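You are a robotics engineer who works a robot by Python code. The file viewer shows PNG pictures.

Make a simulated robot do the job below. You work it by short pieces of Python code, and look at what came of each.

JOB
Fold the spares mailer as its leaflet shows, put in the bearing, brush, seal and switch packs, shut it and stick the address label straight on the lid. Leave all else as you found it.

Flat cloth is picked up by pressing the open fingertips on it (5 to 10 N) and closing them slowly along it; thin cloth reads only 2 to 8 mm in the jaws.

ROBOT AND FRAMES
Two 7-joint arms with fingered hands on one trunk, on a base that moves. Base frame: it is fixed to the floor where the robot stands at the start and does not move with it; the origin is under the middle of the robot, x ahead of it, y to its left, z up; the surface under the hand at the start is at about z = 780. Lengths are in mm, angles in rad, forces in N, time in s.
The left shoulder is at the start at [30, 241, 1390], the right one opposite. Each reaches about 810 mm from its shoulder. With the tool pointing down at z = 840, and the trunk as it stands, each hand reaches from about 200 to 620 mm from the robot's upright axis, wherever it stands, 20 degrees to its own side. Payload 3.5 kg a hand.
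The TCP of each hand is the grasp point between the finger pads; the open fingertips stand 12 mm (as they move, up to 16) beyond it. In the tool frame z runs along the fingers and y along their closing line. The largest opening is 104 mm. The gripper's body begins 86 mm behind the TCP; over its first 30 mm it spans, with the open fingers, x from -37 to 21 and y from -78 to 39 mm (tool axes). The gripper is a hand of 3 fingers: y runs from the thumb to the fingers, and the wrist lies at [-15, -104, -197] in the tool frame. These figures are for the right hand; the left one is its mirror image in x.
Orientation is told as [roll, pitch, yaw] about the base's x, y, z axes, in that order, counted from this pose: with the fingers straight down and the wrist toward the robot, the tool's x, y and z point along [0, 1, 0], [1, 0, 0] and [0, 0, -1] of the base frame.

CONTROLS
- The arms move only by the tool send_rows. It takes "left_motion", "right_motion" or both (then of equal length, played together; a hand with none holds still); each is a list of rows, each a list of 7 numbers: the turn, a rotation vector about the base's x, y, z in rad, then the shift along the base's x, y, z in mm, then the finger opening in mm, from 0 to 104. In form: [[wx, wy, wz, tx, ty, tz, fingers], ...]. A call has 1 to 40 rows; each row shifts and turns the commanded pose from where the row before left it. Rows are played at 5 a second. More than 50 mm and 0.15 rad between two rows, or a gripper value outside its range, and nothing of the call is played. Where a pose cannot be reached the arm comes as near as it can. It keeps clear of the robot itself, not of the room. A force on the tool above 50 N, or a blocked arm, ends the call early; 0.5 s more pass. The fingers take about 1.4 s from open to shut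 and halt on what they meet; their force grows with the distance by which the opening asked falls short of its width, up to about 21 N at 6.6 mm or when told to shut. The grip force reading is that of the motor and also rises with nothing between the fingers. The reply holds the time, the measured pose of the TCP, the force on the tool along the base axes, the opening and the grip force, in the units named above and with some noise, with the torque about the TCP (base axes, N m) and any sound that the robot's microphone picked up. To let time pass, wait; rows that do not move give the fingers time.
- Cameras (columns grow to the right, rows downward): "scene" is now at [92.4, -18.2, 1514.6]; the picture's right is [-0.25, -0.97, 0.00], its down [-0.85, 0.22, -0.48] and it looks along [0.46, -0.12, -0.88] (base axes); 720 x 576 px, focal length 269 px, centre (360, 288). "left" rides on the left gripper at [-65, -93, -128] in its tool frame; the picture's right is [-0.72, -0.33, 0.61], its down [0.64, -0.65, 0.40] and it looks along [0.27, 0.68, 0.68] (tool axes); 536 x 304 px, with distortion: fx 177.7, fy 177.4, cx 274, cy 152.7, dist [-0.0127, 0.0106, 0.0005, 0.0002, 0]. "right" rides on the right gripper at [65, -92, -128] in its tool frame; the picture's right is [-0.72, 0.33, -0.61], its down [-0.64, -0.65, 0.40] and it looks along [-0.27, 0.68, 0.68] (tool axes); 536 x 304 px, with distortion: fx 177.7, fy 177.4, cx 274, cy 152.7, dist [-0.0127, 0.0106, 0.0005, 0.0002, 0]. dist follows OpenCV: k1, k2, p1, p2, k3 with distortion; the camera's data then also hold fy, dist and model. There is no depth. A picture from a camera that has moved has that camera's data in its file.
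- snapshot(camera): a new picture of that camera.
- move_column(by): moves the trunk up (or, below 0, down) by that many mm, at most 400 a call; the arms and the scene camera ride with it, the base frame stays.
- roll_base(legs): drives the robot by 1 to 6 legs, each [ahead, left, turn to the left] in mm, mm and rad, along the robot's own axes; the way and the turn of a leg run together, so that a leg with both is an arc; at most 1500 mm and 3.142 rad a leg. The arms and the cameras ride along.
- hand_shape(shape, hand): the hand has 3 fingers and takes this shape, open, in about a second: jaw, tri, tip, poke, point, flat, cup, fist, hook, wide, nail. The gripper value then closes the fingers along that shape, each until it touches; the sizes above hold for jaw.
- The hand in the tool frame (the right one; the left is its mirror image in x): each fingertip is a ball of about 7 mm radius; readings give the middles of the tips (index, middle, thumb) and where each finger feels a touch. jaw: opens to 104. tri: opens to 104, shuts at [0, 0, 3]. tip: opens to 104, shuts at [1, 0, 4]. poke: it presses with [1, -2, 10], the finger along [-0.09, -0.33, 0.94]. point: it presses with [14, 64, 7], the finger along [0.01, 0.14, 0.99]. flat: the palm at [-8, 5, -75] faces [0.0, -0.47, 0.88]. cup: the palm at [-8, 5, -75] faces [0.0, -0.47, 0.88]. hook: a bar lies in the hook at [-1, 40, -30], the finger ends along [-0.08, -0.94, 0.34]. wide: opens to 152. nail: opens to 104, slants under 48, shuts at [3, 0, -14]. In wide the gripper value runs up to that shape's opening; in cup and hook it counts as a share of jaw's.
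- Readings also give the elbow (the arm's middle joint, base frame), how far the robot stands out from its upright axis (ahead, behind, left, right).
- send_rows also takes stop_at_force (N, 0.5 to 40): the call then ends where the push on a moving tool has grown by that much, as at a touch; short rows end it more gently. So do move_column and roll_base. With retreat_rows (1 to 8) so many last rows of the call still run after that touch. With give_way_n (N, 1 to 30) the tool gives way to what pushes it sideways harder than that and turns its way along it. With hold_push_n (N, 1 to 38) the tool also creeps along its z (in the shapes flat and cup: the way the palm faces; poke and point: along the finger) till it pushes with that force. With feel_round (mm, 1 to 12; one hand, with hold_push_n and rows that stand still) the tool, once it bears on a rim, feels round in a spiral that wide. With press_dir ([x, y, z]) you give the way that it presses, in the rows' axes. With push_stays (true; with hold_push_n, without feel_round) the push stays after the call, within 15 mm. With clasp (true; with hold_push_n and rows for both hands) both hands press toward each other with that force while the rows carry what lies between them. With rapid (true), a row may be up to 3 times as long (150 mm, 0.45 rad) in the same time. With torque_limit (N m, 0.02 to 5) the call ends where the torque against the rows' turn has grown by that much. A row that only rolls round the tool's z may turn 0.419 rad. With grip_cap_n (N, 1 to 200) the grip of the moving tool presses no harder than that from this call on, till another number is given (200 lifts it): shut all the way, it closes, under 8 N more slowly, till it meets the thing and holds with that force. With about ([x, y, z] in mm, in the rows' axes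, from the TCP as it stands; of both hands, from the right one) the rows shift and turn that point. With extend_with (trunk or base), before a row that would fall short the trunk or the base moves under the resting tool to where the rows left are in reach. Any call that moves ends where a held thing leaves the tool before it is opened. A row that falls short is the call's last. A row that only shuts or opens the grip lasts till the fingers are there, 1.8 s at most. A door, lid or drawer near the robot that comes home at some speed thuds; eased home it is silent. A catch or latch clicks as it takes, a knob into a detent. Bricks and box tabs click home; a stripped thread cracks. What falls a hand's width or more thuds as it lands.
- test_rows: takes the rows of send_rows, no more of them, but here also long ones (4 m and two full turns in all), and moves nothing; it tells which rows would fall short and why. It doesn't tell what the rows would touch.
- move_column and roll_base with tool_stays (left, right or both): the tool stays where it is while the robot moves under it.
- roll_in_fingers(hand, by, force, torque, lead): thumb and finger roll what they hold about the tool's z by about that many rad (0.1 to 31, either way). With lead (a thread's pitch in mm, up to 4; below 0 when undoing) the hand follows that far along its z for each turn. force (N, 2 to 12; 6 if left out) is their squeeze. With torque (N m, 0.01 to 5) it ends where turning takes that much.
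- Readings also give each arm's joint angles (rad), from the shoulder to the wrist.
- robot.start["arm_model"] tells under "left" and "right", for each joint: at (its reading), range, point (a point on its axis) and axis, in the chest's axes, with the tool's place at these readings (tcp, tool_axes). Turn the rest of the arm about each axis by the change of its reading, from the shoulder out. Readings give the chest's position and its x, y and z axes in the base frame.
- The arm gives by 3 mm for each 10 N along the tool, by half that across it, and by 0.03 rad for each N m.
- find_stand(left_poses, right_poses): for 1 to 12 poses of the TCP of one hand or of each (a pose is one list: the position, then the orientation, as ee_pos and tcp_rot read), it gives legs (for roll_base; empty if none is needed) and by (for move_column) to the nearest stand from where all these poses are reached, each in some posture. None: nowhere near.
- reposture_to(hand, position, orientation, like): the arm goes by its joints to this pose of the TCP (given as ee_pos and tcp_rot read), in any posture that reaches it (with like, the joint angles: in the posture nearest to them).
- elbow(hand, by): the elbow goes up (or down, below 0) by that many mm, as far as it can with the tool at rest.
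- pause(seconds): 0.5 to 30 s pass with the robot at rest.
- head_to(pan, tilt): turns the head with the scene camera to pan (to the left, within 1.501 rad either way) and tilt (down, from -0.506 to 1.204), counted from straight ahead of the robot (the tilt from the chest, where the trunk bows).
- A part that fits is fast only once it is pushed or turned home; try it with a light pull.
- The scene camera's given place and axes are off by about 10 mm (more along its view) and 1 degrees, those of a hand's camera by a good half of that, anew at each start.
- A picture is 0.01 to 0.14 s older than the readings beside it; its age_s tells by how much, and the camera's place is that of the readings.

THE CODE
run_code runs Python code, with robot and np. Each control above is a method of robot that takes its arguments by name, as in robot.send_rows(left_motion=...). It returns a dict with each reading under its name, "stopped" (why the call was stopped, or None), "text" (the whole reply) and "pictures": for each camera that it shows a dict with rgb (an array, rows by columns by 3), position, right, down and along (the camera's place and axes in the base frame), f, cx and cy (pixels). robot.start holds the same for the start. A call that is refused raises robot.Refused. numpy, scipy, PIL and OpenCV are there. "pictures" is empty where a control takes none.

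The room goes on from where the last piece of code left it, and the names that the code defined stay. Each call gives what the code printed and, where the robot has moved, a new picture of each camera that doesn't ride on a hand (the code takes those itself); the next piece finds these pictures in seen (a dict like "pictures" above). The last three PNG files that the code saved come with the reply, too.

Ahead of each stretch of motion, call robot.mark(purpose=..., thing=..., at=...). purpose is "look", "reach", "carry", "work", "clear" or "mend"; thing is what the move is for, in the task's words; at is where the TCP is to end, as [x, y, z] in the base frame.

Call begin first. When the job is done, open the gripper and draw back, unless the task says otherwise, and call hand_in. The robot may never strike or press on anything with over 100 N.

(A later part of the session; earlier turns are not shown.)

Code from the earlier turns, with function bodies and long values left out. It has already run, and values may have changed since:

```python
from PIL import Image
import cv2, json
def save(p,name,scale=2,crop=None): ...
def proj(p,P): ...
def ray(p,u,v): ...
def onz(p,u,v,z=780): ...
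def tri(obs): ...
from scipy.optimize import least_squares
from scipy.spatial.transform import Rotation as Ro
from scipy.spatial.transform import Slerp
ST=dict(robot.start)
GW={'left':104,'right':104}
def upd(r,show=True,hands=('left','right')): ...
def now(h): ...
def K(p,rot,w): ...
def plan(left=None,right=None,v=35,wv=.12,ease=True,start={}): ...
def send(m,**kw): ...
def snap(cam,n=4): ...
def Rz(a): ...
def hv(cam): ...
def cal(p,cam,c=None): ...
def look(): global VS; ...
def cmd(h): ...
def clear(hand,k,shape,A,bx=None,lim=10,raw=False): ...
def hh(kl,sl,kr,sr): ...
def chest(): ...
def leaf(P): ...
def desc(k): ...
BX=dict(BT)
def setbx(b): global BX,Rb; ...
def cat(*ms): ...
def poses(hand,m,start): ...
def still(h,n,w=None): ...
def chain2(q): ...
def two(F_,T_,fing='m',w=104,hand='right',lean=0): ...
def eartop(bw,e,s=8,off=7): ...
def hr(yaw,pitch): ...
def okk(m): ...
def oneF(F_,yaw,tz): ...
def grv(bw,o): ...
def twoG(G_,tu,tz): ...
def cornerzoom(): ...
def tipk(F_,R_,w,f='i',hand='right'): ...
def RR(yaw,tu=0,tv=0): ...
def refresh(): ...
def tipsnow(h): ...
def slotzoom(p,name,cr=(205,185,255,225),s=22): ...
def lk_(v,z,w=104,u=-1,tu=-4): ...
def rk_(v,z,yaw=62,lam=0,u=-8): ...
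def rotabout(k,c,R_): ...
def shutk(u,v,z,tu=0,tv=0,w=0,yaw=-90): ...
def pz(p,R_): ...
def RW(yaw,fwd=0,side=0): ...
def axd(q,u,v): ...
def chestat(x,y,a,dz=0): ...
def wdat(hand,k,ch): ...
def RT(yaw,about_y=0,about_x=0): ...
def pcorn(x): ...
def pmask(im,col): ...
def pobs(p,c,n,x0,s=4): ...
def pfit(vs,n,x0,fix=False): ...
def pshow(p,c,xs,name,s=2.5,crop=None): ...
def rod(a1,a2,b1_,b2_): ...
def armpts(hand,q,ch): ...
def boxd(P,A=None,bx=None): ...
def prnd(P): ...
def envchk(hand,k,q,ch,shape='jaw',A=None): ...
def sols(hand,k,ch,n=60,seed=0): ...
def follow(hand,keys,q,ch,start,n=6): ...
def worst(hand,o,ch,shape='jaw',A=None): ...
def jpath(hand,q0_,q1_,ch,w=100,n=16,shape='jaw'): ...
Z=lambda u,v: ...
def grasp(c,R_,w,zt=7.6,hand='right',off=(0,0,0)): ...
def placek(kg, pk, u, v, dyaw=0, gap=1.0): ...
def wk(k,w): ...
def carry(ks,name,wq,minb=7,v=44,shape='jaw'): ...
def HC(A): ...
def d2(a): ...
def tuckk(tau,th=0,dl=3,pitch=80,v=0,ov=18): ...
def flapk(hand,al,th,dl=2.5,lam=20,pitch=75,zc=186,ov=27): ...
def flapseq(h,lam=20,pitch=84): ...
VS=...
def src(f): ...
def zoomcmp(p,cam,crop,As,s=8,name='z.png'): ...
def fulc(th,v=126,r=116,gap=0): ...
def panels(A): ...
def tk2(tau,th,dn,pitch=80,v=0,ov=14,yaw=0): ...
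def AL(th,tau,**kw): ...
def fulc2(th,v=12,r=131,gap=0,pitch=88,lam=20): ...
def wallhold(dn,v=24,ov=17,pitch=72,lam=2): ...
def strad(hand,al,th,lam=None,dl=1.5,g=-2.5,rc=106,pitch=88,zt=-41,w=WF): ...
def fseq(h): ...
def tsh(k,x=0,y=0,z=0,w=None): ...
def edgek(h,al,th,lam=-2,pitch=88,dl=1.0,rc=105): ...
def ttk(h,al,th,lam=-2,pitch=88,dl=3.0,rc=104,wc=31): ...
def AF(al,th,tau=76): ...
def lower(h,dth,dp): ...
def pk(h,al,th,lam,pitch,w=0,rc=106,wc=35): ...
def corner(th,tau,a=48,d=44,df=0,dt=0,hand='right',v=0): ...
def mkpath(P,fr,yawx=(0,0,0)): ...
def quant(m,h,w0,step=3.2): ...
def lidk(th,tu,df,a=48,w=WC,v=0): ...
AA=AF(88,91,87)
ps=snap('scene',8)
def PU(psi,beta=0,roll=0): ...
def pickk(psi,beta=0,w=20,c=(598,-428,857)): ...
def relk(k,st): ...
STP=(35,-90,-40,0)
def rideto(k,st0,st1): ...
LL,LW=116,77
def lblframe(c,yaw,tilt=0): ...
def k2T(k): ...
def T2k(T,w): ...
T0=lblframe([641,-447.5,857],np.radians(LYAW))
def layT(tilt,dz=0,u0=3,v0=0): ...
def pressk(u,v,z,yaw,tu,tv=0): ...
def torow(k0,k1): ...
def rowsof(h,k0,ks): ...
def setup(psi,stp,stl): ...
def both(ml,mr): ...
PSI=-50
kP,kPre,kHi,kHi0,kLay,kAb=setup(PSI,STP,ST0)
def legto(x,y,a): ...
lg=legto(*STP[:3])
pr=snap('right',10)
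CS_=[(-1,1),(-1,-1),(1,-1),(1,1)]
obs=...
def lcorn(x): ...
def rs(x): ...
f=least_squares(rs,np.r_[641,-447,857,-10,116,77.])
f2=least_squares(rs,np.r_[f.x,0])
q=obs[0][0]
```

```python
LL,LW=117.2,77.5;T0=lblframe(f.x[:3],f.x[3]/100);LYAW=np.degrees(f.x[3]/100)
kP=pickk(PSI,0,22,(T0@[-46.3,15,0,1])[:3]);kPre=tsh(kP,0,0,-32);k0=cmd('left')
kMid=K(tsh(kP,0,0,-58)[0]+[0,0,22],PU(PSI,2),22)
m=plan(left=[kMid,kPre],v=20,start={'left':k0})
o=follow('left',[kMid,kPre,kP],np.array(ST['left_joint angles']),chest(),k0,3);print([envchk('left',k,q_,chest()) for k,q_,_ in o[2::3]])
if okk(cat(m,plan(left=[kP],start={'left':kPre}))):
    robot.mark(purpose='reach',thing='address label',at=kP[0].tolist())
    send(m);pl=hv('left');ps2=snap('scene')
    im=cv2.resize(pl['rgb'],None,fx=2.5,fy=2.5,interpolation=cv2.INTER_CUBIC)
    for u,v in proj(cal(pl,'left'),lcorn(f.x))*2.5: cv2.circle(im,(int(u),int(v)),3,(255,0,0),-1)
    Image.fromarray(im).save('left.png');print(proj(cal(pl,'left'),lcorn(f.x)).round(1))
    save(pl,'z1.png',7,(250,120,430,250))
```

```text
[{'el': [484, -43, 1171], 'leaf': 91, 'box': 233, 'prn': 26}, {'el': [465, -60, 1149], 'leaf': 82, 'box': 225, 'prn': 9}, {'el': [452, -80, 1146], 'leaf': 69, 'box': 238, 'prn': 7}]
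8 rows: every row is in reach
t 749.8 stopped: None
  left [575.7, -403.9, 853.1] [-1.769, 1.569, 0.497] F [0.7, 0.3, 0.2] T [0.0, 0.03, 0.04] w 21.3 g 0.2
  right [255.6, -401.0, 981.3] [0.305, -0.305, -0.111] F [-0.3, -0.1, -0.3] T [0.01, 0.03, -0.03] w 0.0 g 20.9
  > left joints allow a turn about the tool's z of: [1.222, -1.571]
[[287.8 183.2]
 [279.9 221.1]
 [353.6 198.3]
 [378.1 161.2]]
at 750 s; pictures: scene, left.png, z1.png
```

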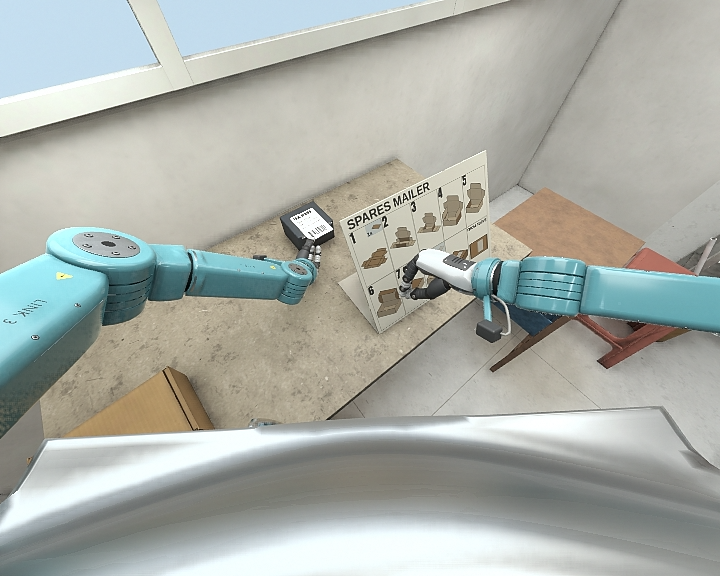

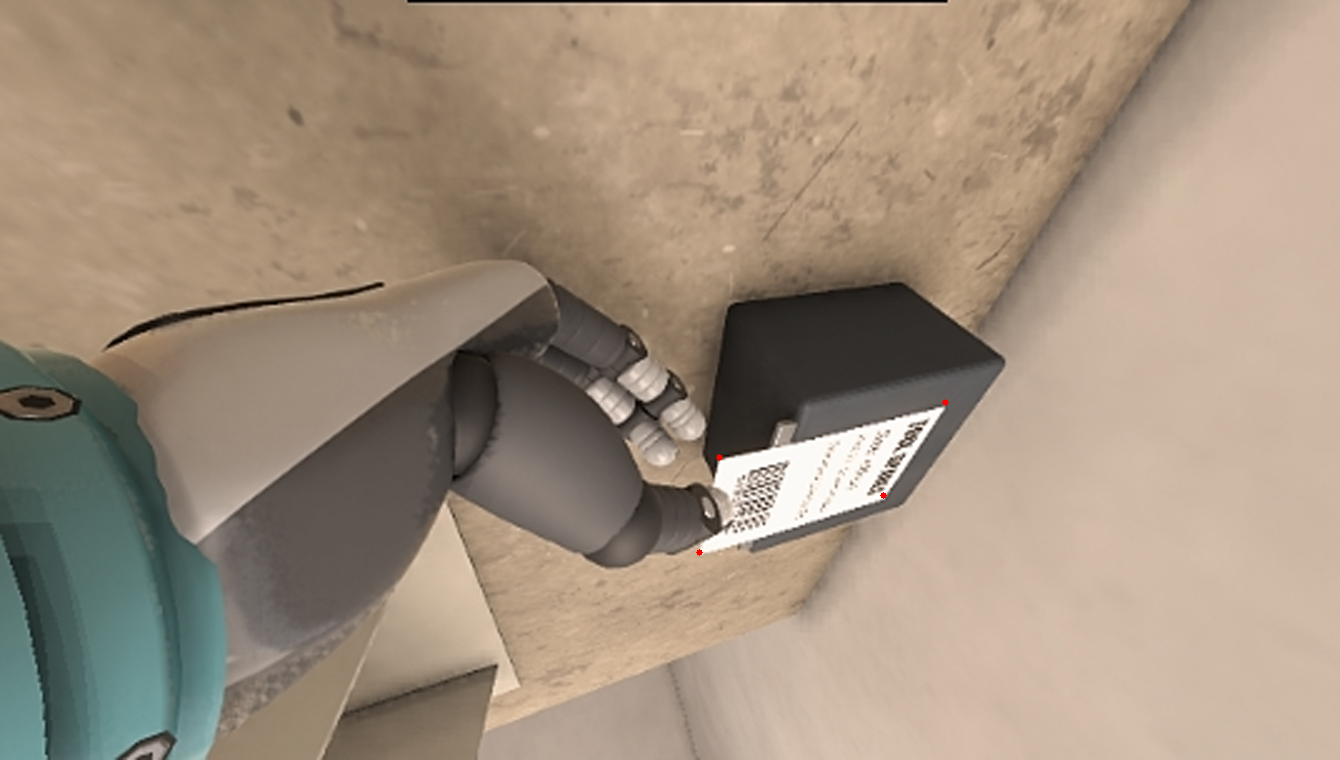

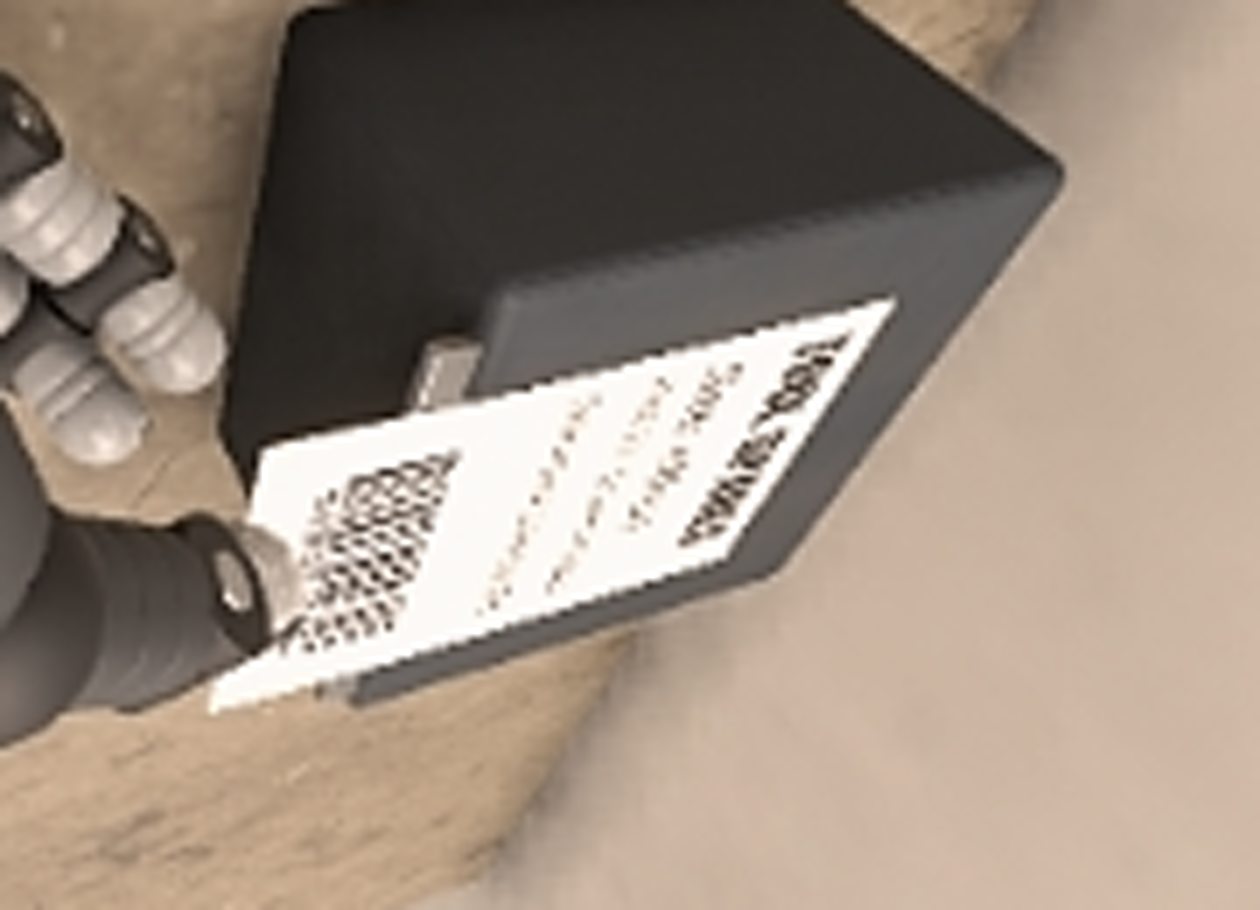

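```python
k0=cmd('left');print((k0[0]-kPre[0]).round(1),np.degrees(Ro.from_matrix(k0[1]@kPre[1].T).as_rotvec()).round(1))
m=plan(left=[kP],v=11,start={'left':k0})
if okk(m):
    send(m,stop_at_force=3)
    if ST.get('stopped') is None:
        send(still('left',1,0),grip_cap_n=12);print(ST['left_fingertips'])
    pl=hv('left');im=cv2.resize(pl['rgb'],None,fx=2.5,fy=2.5,interpolation=cv2.INTER_CUBIC)
    for u,v in proj(cal(pl,'left'),lcorn(f.x))*2.5: cv2.circle(im,(int(u),int(v)),3,(255,0,0),-1)
    Image.fromarray(im).save('left.png')
```

```text
[-0.3 -0.   0.3] [ 0.  -0.1 -0.2]
5 rows: every row is in reach
t 751.7 stopped: None
  left [595.9, -427.2, 853.8] [-1.344, 1.568, 0.921] F [0.7, 0.0, 0.0] T [0.02, 0.01, 0.03] w 21.3 g 0.0
  right [255.6, -401.0, 981.3] [0.307, -0.305, -0.109] F [0.1, 0.0, -0.4] T [-0.01, 0.0, -0.01] w 0.0 g 20.6
  > left joints allow a turn about the tool's z of: [0.873, -1.396]
t 753.6 stopped: None
  left [596.4, -427.4, 853.5] [-1.496, 1.565, 0.772] F [1.4, -0.5, 1.4] T [0.05, 0.02, -0.01] w 0.0 g 12.1
  right [255.6, -401.2, 981.2] [0.307, -0.305, -0.109] F [0.4, 0.1, 0.3] T [-0.01, -0.01, 0.02] w 0.0 g 21.0
  > left_mean force: [0.5, -0.02, 0.44]
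  > left_touch: [[-4.7, -2.7, 3.4], [10.3, -1.1, 3.8], [-0.6, -2.1, 2.4]]
  > right_mean force: [-0.07, -0.07, 0.04]
  > left joints allow a turn about the tool's z of: [0.873, -1.396]
[[-6.1, 2.8, 2.7], [11.0, 4.1, 3.7], [0.4, -8.0, 2.7]]
at 754 s; pictures: scene, left.png
```

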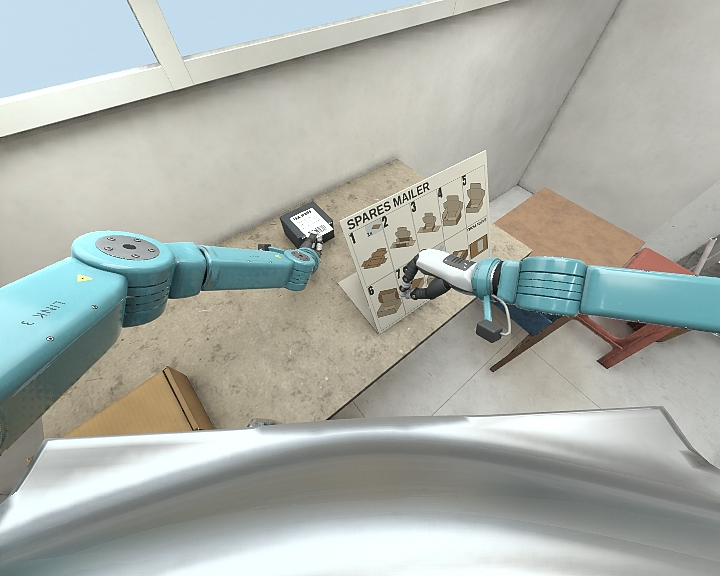

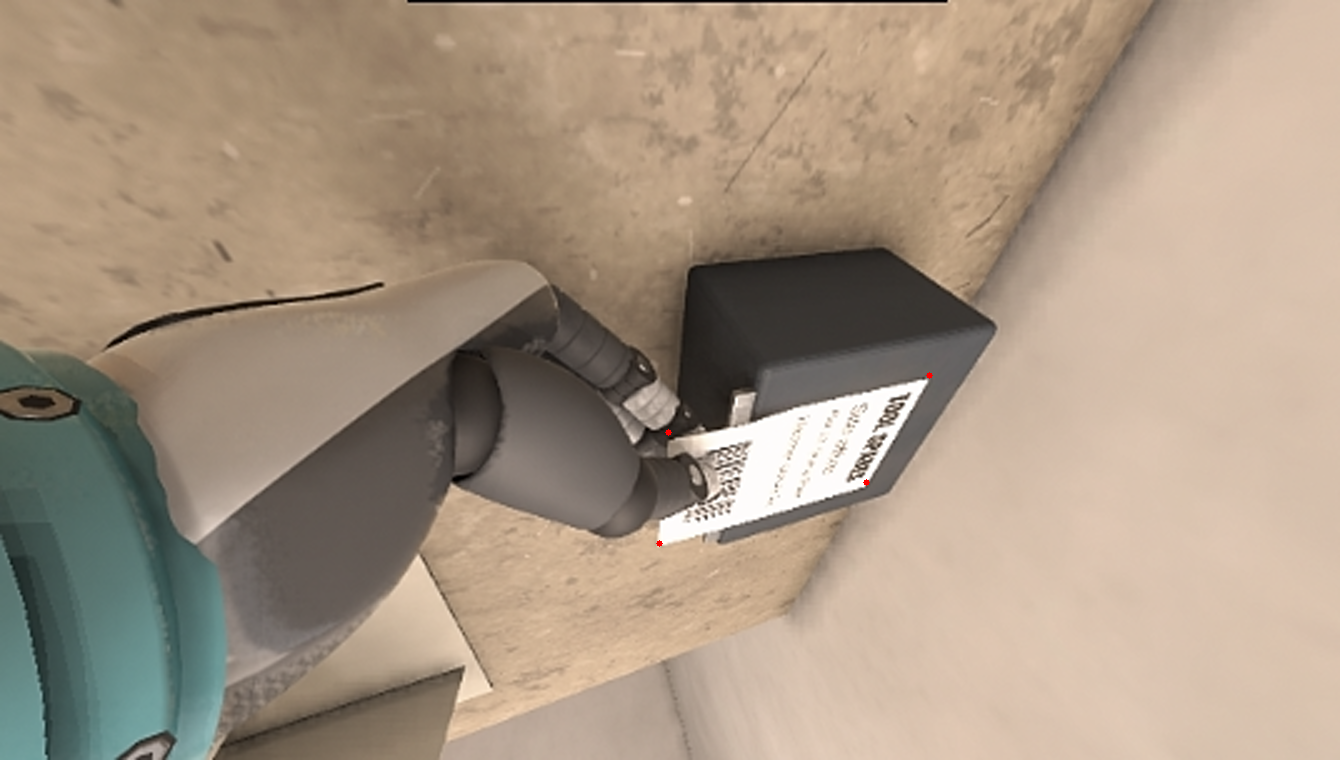

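```python
HL=np.linalg.inv(T0)@k2T(now('left'))
kG=wk(kP,0);kU=K(kG[0]+[-3,1,30],kG[1],0)
m=plan(left=[kU],v=6,start={'left':kG})
if okk(m):
    robot.mark(purpose='carry',thing='address label',at=kU[0].tolist())
    send(m,stop_at_force=5)
    pl=hv('left');im=cv2.resize(pl['rgb'],None,fx=2.5,fy=2.5,interpolation=cv2.INTER_CUBIC)
    Tn=k2T(now('left'))@np.linalg.inv(HL)
    for u,v in proj(cal(pl,'left'),np.array([(Tn@[sx*LL/2,sy*LW/2,0,1])[:3] for sx,sy in CS_]))*2.5: cv2.circle(im,(int(u),int(v)),3,(255,0,0),-1)
    Image.fromarray(im).save('left.png');save(snap('scene',6),'z2.png',10,(270,190,360,270))
```

```text
7 rows: every row is in reach
t 755.9 stopped: None
  left [592.9, -425.6, 882.8] [-1.456, 1.568, 0.809] F [0.2, 0.4, -0.5] T [-0.04, 0.0, 0.01] w 0.0 g 12.7
  right [255.5, -401.1, 981.3] [0.307, -0.305, -0.109] F [-1.0, -1.0, 1.3] T [-0.01, 0.02, 0.0] w 0.0 g 21.4
  > left_touch: [[-5.2, -1.9, 4.0], [7.2, -2.9, 0.7], [0.1, -1.6, 2.9]]
  > left joints allow a turn about the tool's z of: [1.222, -1.745]
at 756 s; pictures: scene, left.png, z2.png
```

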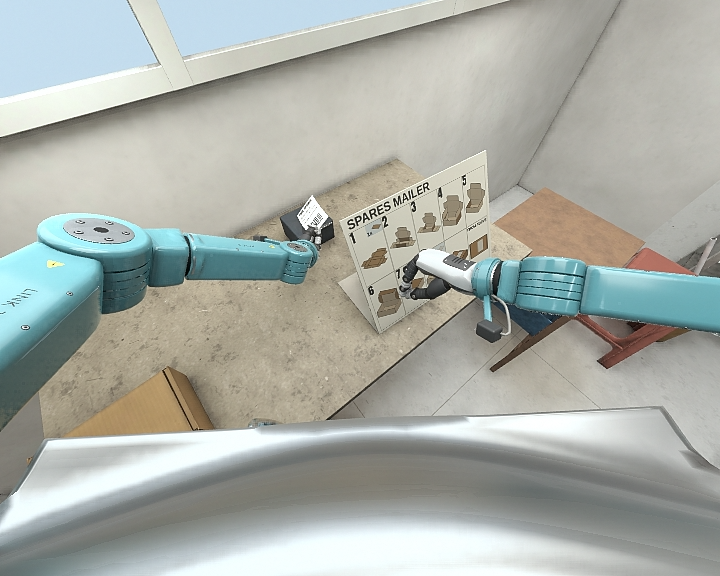

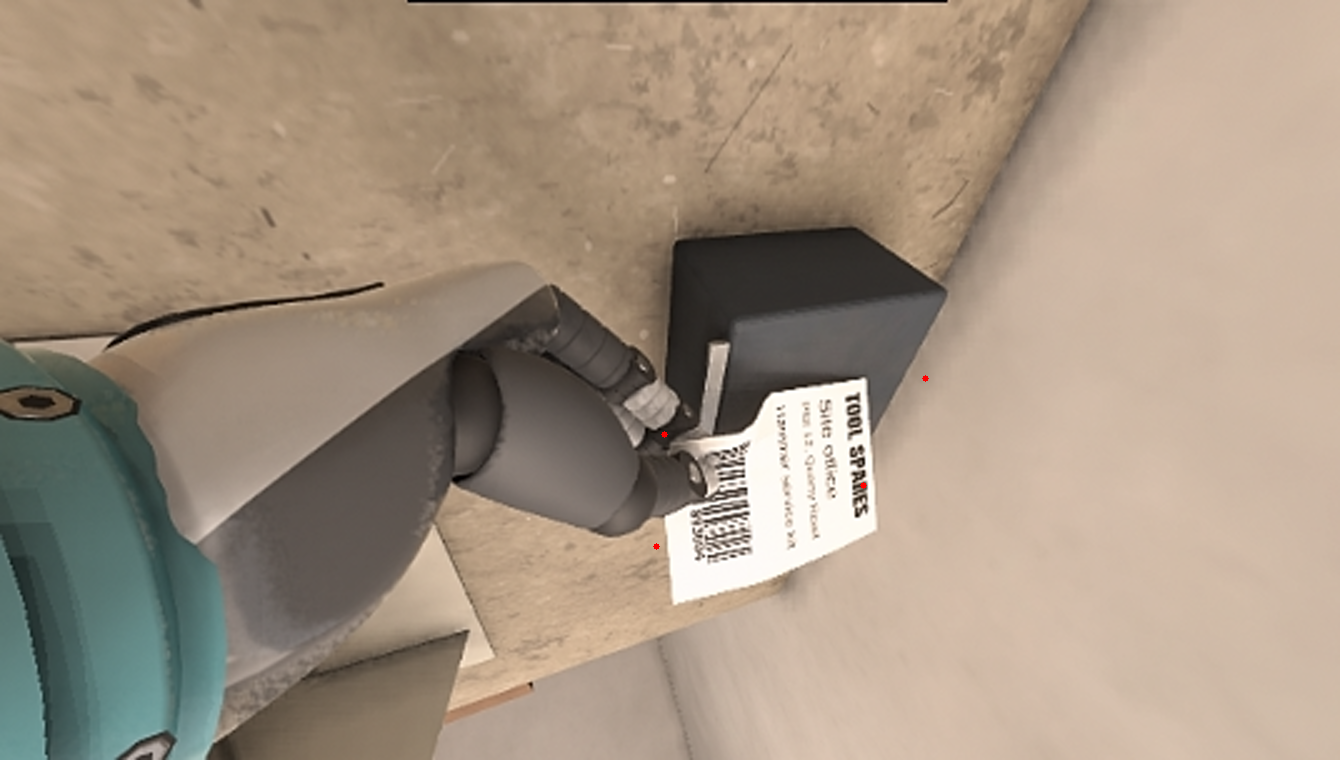

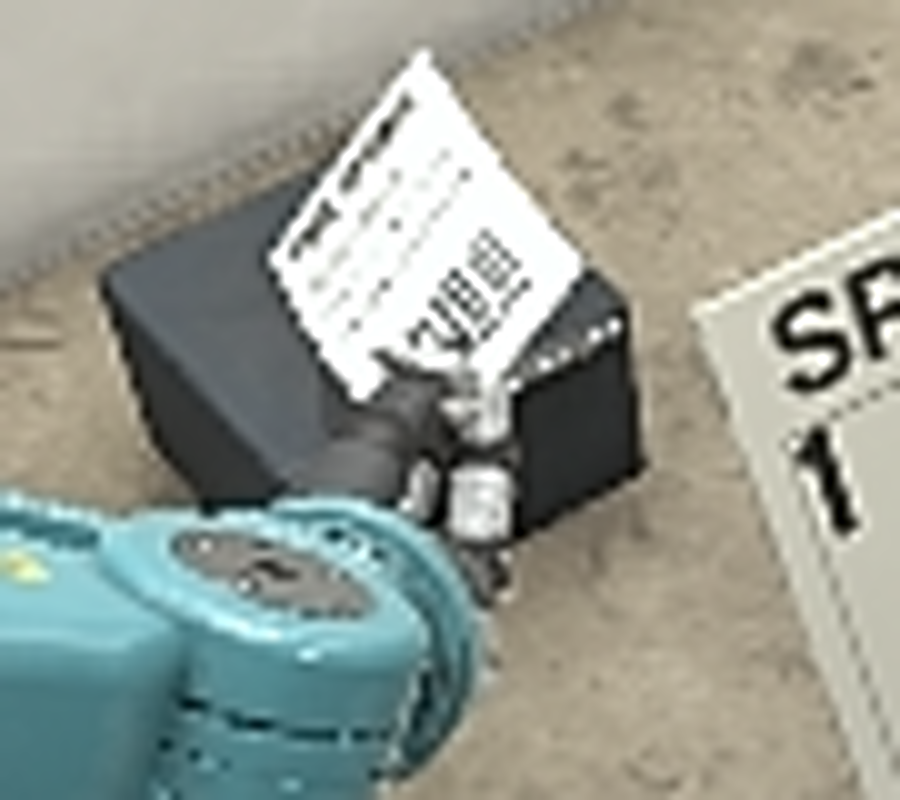

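```python
pl=snap('left',8);pl['tool']=now('left')[:2];ps3=snap('scene',10);pr=snap('right',8)
save(pl,'z1.png',9,(245,135,375,255));save(ps3,'z2.png',16,(288,190,338,245));save(pr,'z3.png',10,(230,80,320,160))
```

```text
at 756 s; pictures: z1.png, z2.png, z3.png
```

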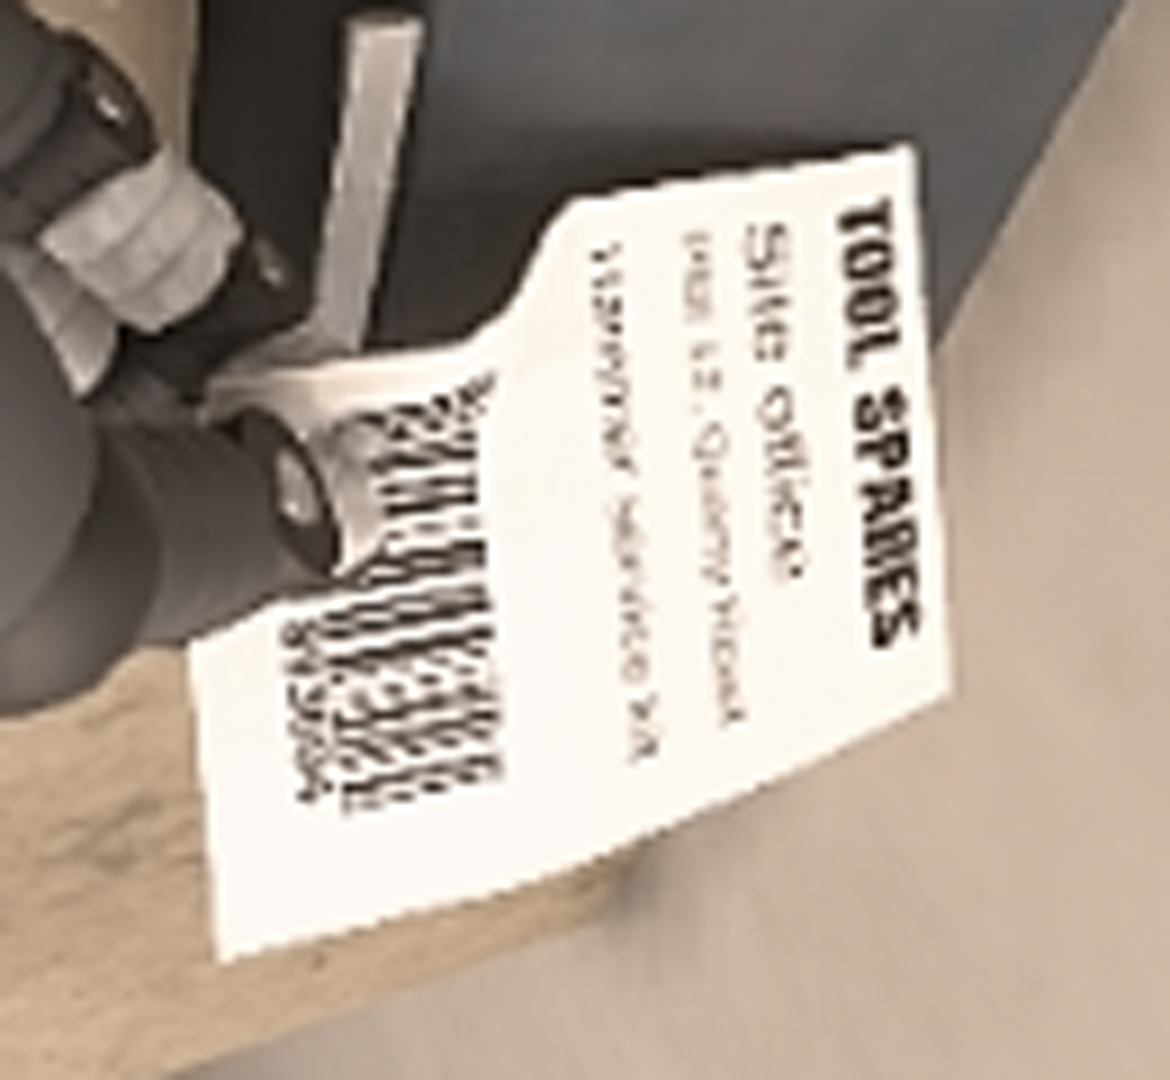

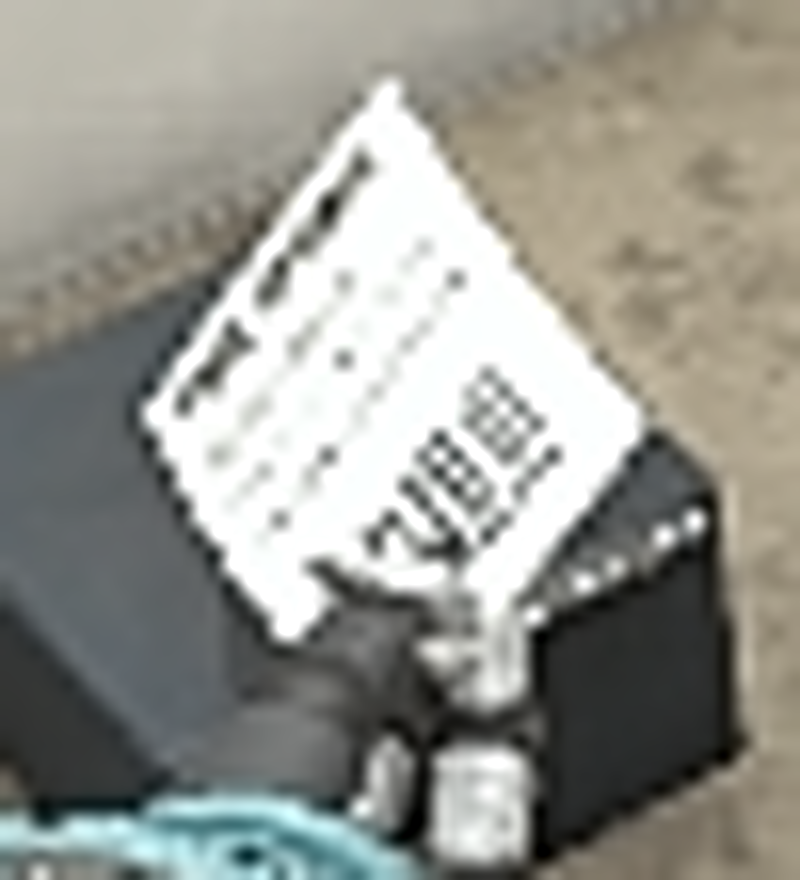

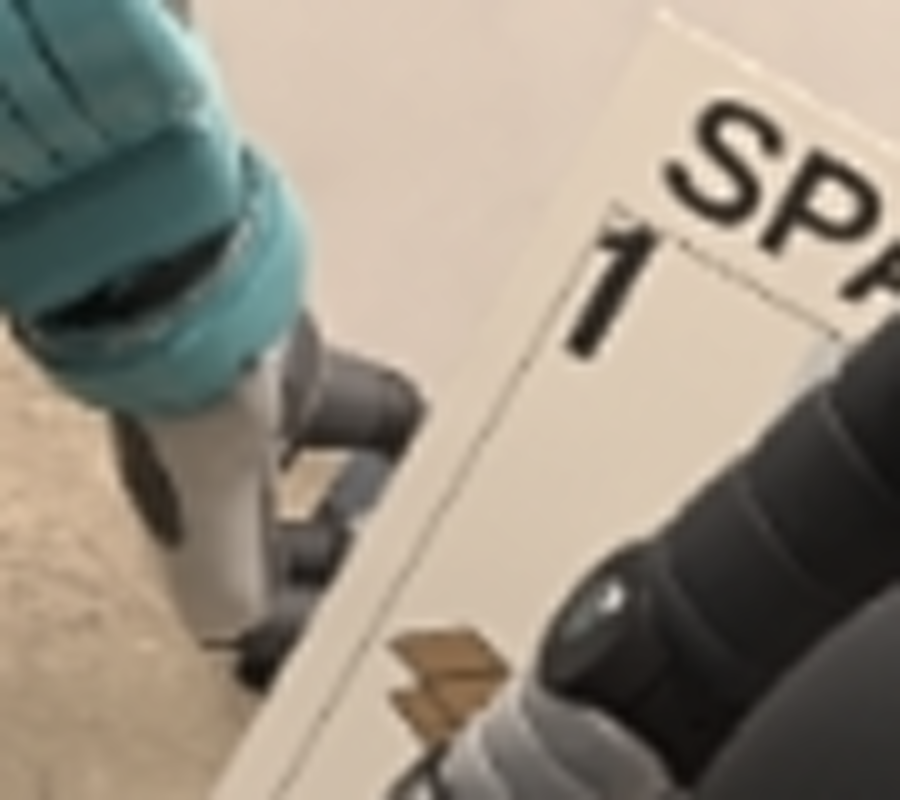

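```python
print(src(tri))
ql,qs=cal(pl,'left'),cal(ps3,'scene')
Lp=dict(BL=(914,143),BR=(955,695),FR=(222,965),kink=(572,203));Sp=dict(BL=(137,412),BR=(390,72),FR=(655,420),kink=(287,648))
PT={}
for n_ in Lp:
    r_=tri([(ql,245+Lp[n_][0]/9,135+Lp[n_][1]/9),(qs,288+Sp[n_][0]/16,190+Sp[n_][1]/16)]);print(n_,r_);PT[n_]=np.array(r_[0] if isinstance(r_,tuple) else r_)
k=now('left');print({n_:((p-k[0])@k[1]).round(1).tolist() for n_,p in PT.items()})
ex=PT['BR']-PT['FR'];ey=PT['BL']-PT['BR'];print(np.linalg.norm(ex),np.linalg.norm(ey),ex/np.linalg.norm(ex),ey/np.linalg.norm(ey),np.linalg.norm(PT['BL']-PT['FR']))
```

```text
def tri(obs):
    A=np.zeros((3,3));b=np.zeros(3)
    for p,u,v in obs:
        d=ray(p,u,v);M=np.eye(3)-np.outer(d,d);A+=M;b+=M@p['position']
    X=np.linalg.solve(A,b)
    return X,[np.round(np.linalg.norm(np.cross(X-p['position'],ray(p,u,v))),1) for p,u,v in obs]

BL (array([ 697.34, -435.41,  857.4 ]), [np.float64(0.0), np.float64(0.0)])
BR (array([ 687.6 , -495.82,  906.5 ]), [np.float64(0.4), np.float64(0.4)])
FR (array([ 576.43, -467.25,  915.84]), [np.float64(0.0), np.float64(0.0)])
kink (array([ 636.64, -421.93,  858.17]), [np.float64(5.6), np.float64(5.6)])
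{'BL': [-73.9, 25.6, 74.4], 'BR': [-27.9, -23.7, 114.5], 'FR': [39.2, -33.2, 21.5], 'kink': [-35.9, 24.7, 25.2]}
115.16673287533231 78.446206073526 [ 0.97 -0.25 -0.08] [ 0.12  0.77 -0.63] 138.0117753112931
at 756 s; pictures: none, as the robot has not moved
```

```python
setbx(dict(c=np.array([437.4,149.5,781.]),yaw=-0.018))
def lblT(PT):
    ex=PT['BR']-PT['FR'];ex/=np.linalg.norm(ex);ey=PT['BL']-PT['BR'];ey/=np.linalg.norm(ey)
    U,_,Vt=np.linalg.svd(np.c_[ex,ey,np.cross(ex,ey)]);R_=U@Vt;T=np.eye(4);T[:3,:3]=R_;T[:3,3]=(PT['BL']+PT['BR'])/2-R_[:,0]*LL/2;return T
kn=cmd('left');HL2=np.linalg.inv(lblT(PT))@k2T(kn);print(HL2[:3,3].round(1))
for t in(6,10,14): k=T2k(layT(t)@HL2,0);print(t,desc(k),clear('left',k,'jaw',AA,lim=30))
kAb=T2k(layT(0,85)@HL2,0);b_=ST['robot x, y, heading'];STPn=(b_[0],b_[1],np.degrees(b_[2]),0)
STL=(-20,35,-2,0);kCar=rideto(kAb,STL,STPn);print(kCar[0].round())
sl=Slerp([0,1],Ro.from_matrix([kn[1],kCar[1]]))
lp=[K(kn[0]+[-8,10,40],sl(.2).as_matrix(),0),K((kn[0]+kCar[0])/2+[15,0,35],sl(.6).as_matrix(),0),kCar]
m=plan(left=lp,v=26,wv=.09,start={'left':kn});okk(m)
o=follow('left',lp,np.array(ST['left_joint angles']),chest(),kn,3);print(worst('left',o,chest()),ST['left_joint angles'])
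for k in poses('left',m,kn)[::2]:
    Tn=k2T(k)@np.linalg.inv(HL2);W=np.array([(Tn@[sx*LL/2,sy*LW/2,0,1])[:3] for sx,sy in CS_]);print(leaf(W).min().round(),prnd(W).min().round(),hh(k,'jaw',now('right'),'jaw'),end=' | ')
for stl in(STL,(-50,20,-6,0)):
    m2=rowsof('left',kn,lp+[relk(T2k(layT(10)@HL2,0),stl),relk(tsh(T2k(layT(10)@HL2,0),0,0,-50),stl)]);okk(m2)
```

```text
[-46.4  15.7   2.9]
6 ([-42.5, 15.7, 89.1], [-51.0, 51.0, 89.0], 0.0) {'fw': (-9.2, [13, 41, -37]), 'lid': (-8.4, [12, 14, 0]), 'tk': (-8.9, [13, 42, -30])}
10 ([-41.3, 15.7, 96.3], [-44.0, 51.0, 94.0], 0.0) {'fw': (-9.0, [13, 41, -37]), 'lid': (-8.4, [13, 38, -25]), 'tk': (-8.0, [13, 42, -30])}
14 ([-39.6, 15.7, 103.5], [-38.0, 50.0, 99.0], 0.0) {'fw': (-1.5, [13, 42, -30]), 'lid': (-0.9, [13, 42, -30]), 'tk': (-0.9, [13, 42, -30])}
[ 443. -240.  944.]
12 rows: every row is in reach
({'leaf': 63, 'box': 185, 'prn': 10}, [516, -14, 1257], [1.64, 0.49, -2.49, 2.32, 0.16, -1.42, -1.72], np.float64(0.0)) [1.279, 0.269, -2.059, 1.187, 0.105, -0.698, -1.272]
185.0 23.0 159.7 | 156.0 61.0 164.3 | 121.0 83.0 181.5 | 94.0 97.0 201.7 | 87.0 112.0 215.6 | 103.0 138.0 214.2 | 5 rows: every row is in reach
5 rows: every row is in reach
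at 756 s; pictures: scene
```

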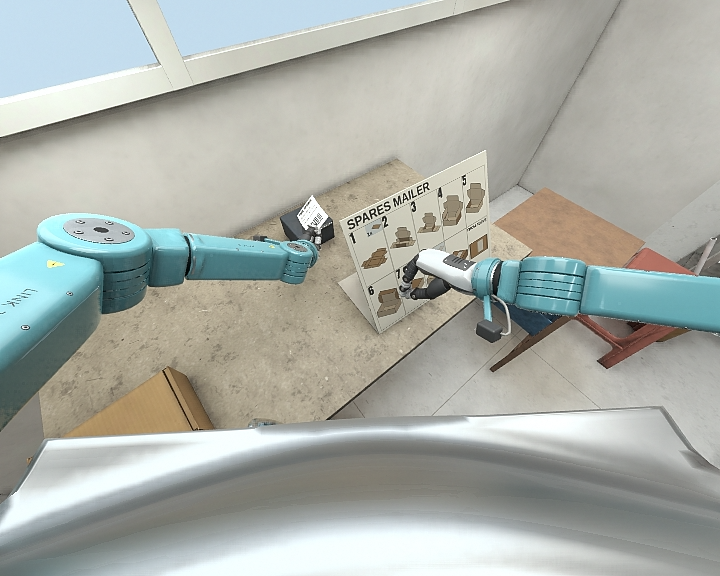

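```python
kAb=T2k(layT(8,75)@HL2,0);kCar=rideto(kAb,STL,STPn)
sl=Slerp([0,1],Ro.from_matrix([kn[1],kCar[1]]))
lp=[K(kn[0]+[-8,10,42],sl(.18).as_matrix(),0),K((kn[0]+kCar[0])/2+[15,0,35],sl(.6).as_matrix(),0),kCar]
m=plan(left=lp,v=24,wv=.085,start={'left':kn})
if okk(m):
    robot.mark(purpose='carry',thing='address label',at=kCar[0].tolist())
    send(m);print(ST['left_joint angles'])
    look()
    Tn=k2T(now('left'))@np.linalg.inv(HL2);W=np.array([(Tn@[sx*LL/2,sy*LW/2,0,1])[:3] for sx,sy in CS_])
    for p,c in VS:
        s=2.5;im=cv2.resize(p['rgb'],None,fx=s,fy=s,interpolation=cv2.INTER_CUBIC)
        for u,v in proj(cal(p,c),W)*s: cv2.circle(im,(int(u),int(v)),3,(255,0,0),-1)
        Image.fromarray(im if c!='scene' else im[450:900,500:1100]).save(c+'.png')
```

```text
13 rows: every row is in reach
t 758.9 stopped: None
  left [443.8, -240.1, 949.2] [-0.832, 0.894, 0.922] F [0.2, 0.4, -0.4] T [-0.02, 0.04, 0.0] w 0.0 g 12.3
  right [255.4, -400.9, 981.5] [0.307, -0.307, -0.11] F [0.2, -0.1, -0.4] T [0.01, 0.01, 0.01] w 0.0 g 20.9
  > left_touch: [[-4.1, -1.3, 3.7], [7.1, -2.4, 1.2], [0.8, -1.5, 3.0]]
  > left joints allow a turn about the tool's z of: [1.396, -1.396]
[1.52, 0.703, -2.199, 2.34, 0.335, -1.358, -2.061]
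at 759 s; pictures: scene, left.png, right.png, scene.png
```

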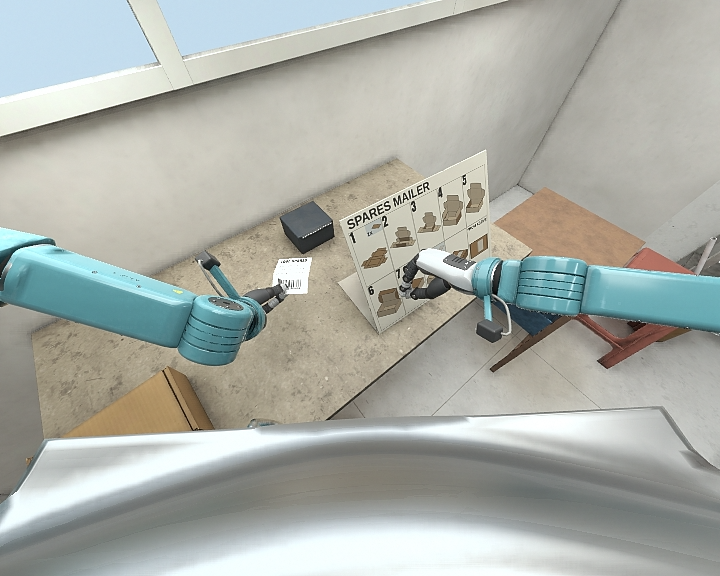

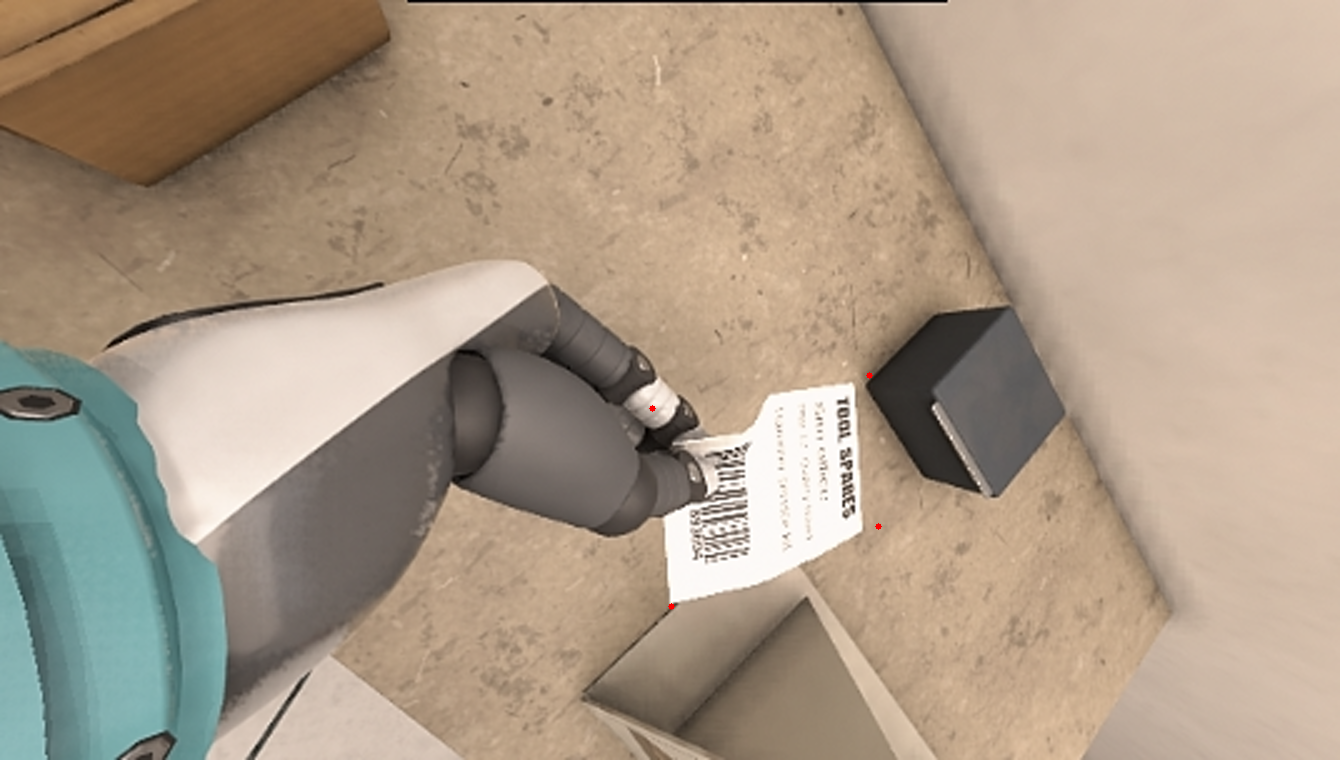

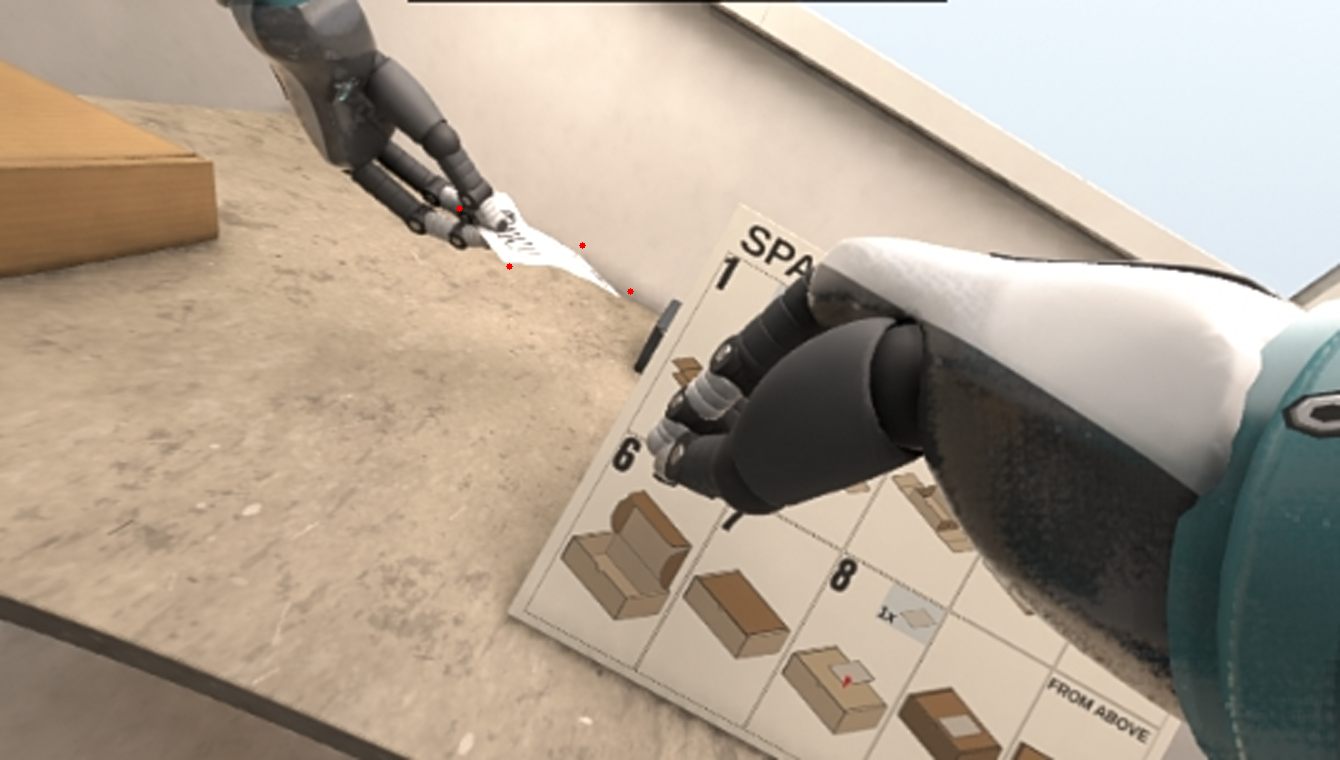

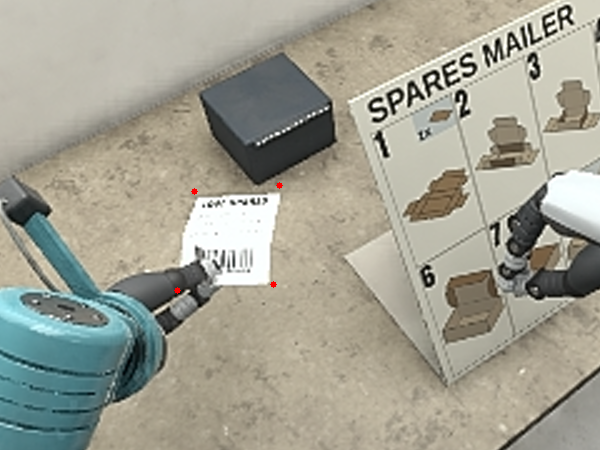

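```python
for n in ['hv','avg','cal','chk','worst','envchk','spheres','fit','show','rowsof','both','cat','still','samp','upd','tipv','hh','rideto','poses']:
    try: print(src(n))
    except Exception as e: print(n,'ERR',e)
look()
save(VS[0][0],'a.png',2);save(VS[1][0],'b.png',2);save(VS[2][0],'c.png',2)
print(ST['robot x, y, heading'],ST['left_ee_pos'],ST['right_ee_pos'],GW, BX)
print(HL2, LL, LW)
```

```text
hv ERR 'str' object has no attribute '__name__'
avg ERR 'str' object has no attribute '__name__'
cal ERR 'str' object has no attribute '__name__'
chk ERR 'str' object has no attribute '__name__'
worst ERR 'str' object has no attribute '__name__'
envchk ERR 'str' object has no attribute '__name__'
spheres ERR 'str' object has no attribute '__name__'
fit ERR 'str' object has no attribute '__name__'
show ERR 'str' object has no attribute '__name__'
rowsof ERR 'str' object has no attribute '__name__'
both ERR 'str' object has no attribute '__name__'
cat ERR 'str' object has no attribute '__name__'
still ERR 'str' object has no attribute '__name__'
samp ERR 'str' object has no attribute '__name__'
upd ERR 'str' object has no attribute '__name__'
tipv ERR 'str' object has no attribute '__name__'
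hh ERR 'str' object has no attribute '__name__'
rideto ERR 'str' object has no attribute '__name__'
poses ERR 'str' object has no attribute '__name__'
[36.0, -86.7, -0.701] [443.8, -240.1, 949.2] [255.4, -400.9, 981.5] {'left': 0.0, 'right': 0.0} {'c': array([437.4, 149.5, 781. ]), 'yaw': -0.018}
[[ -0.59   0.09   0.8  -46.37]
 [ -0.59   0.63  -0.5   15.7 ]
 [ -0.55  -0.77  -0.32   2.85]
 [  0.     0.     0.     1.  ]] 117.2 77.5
at 759 s; pictures: a.png, b.png, c.png
```

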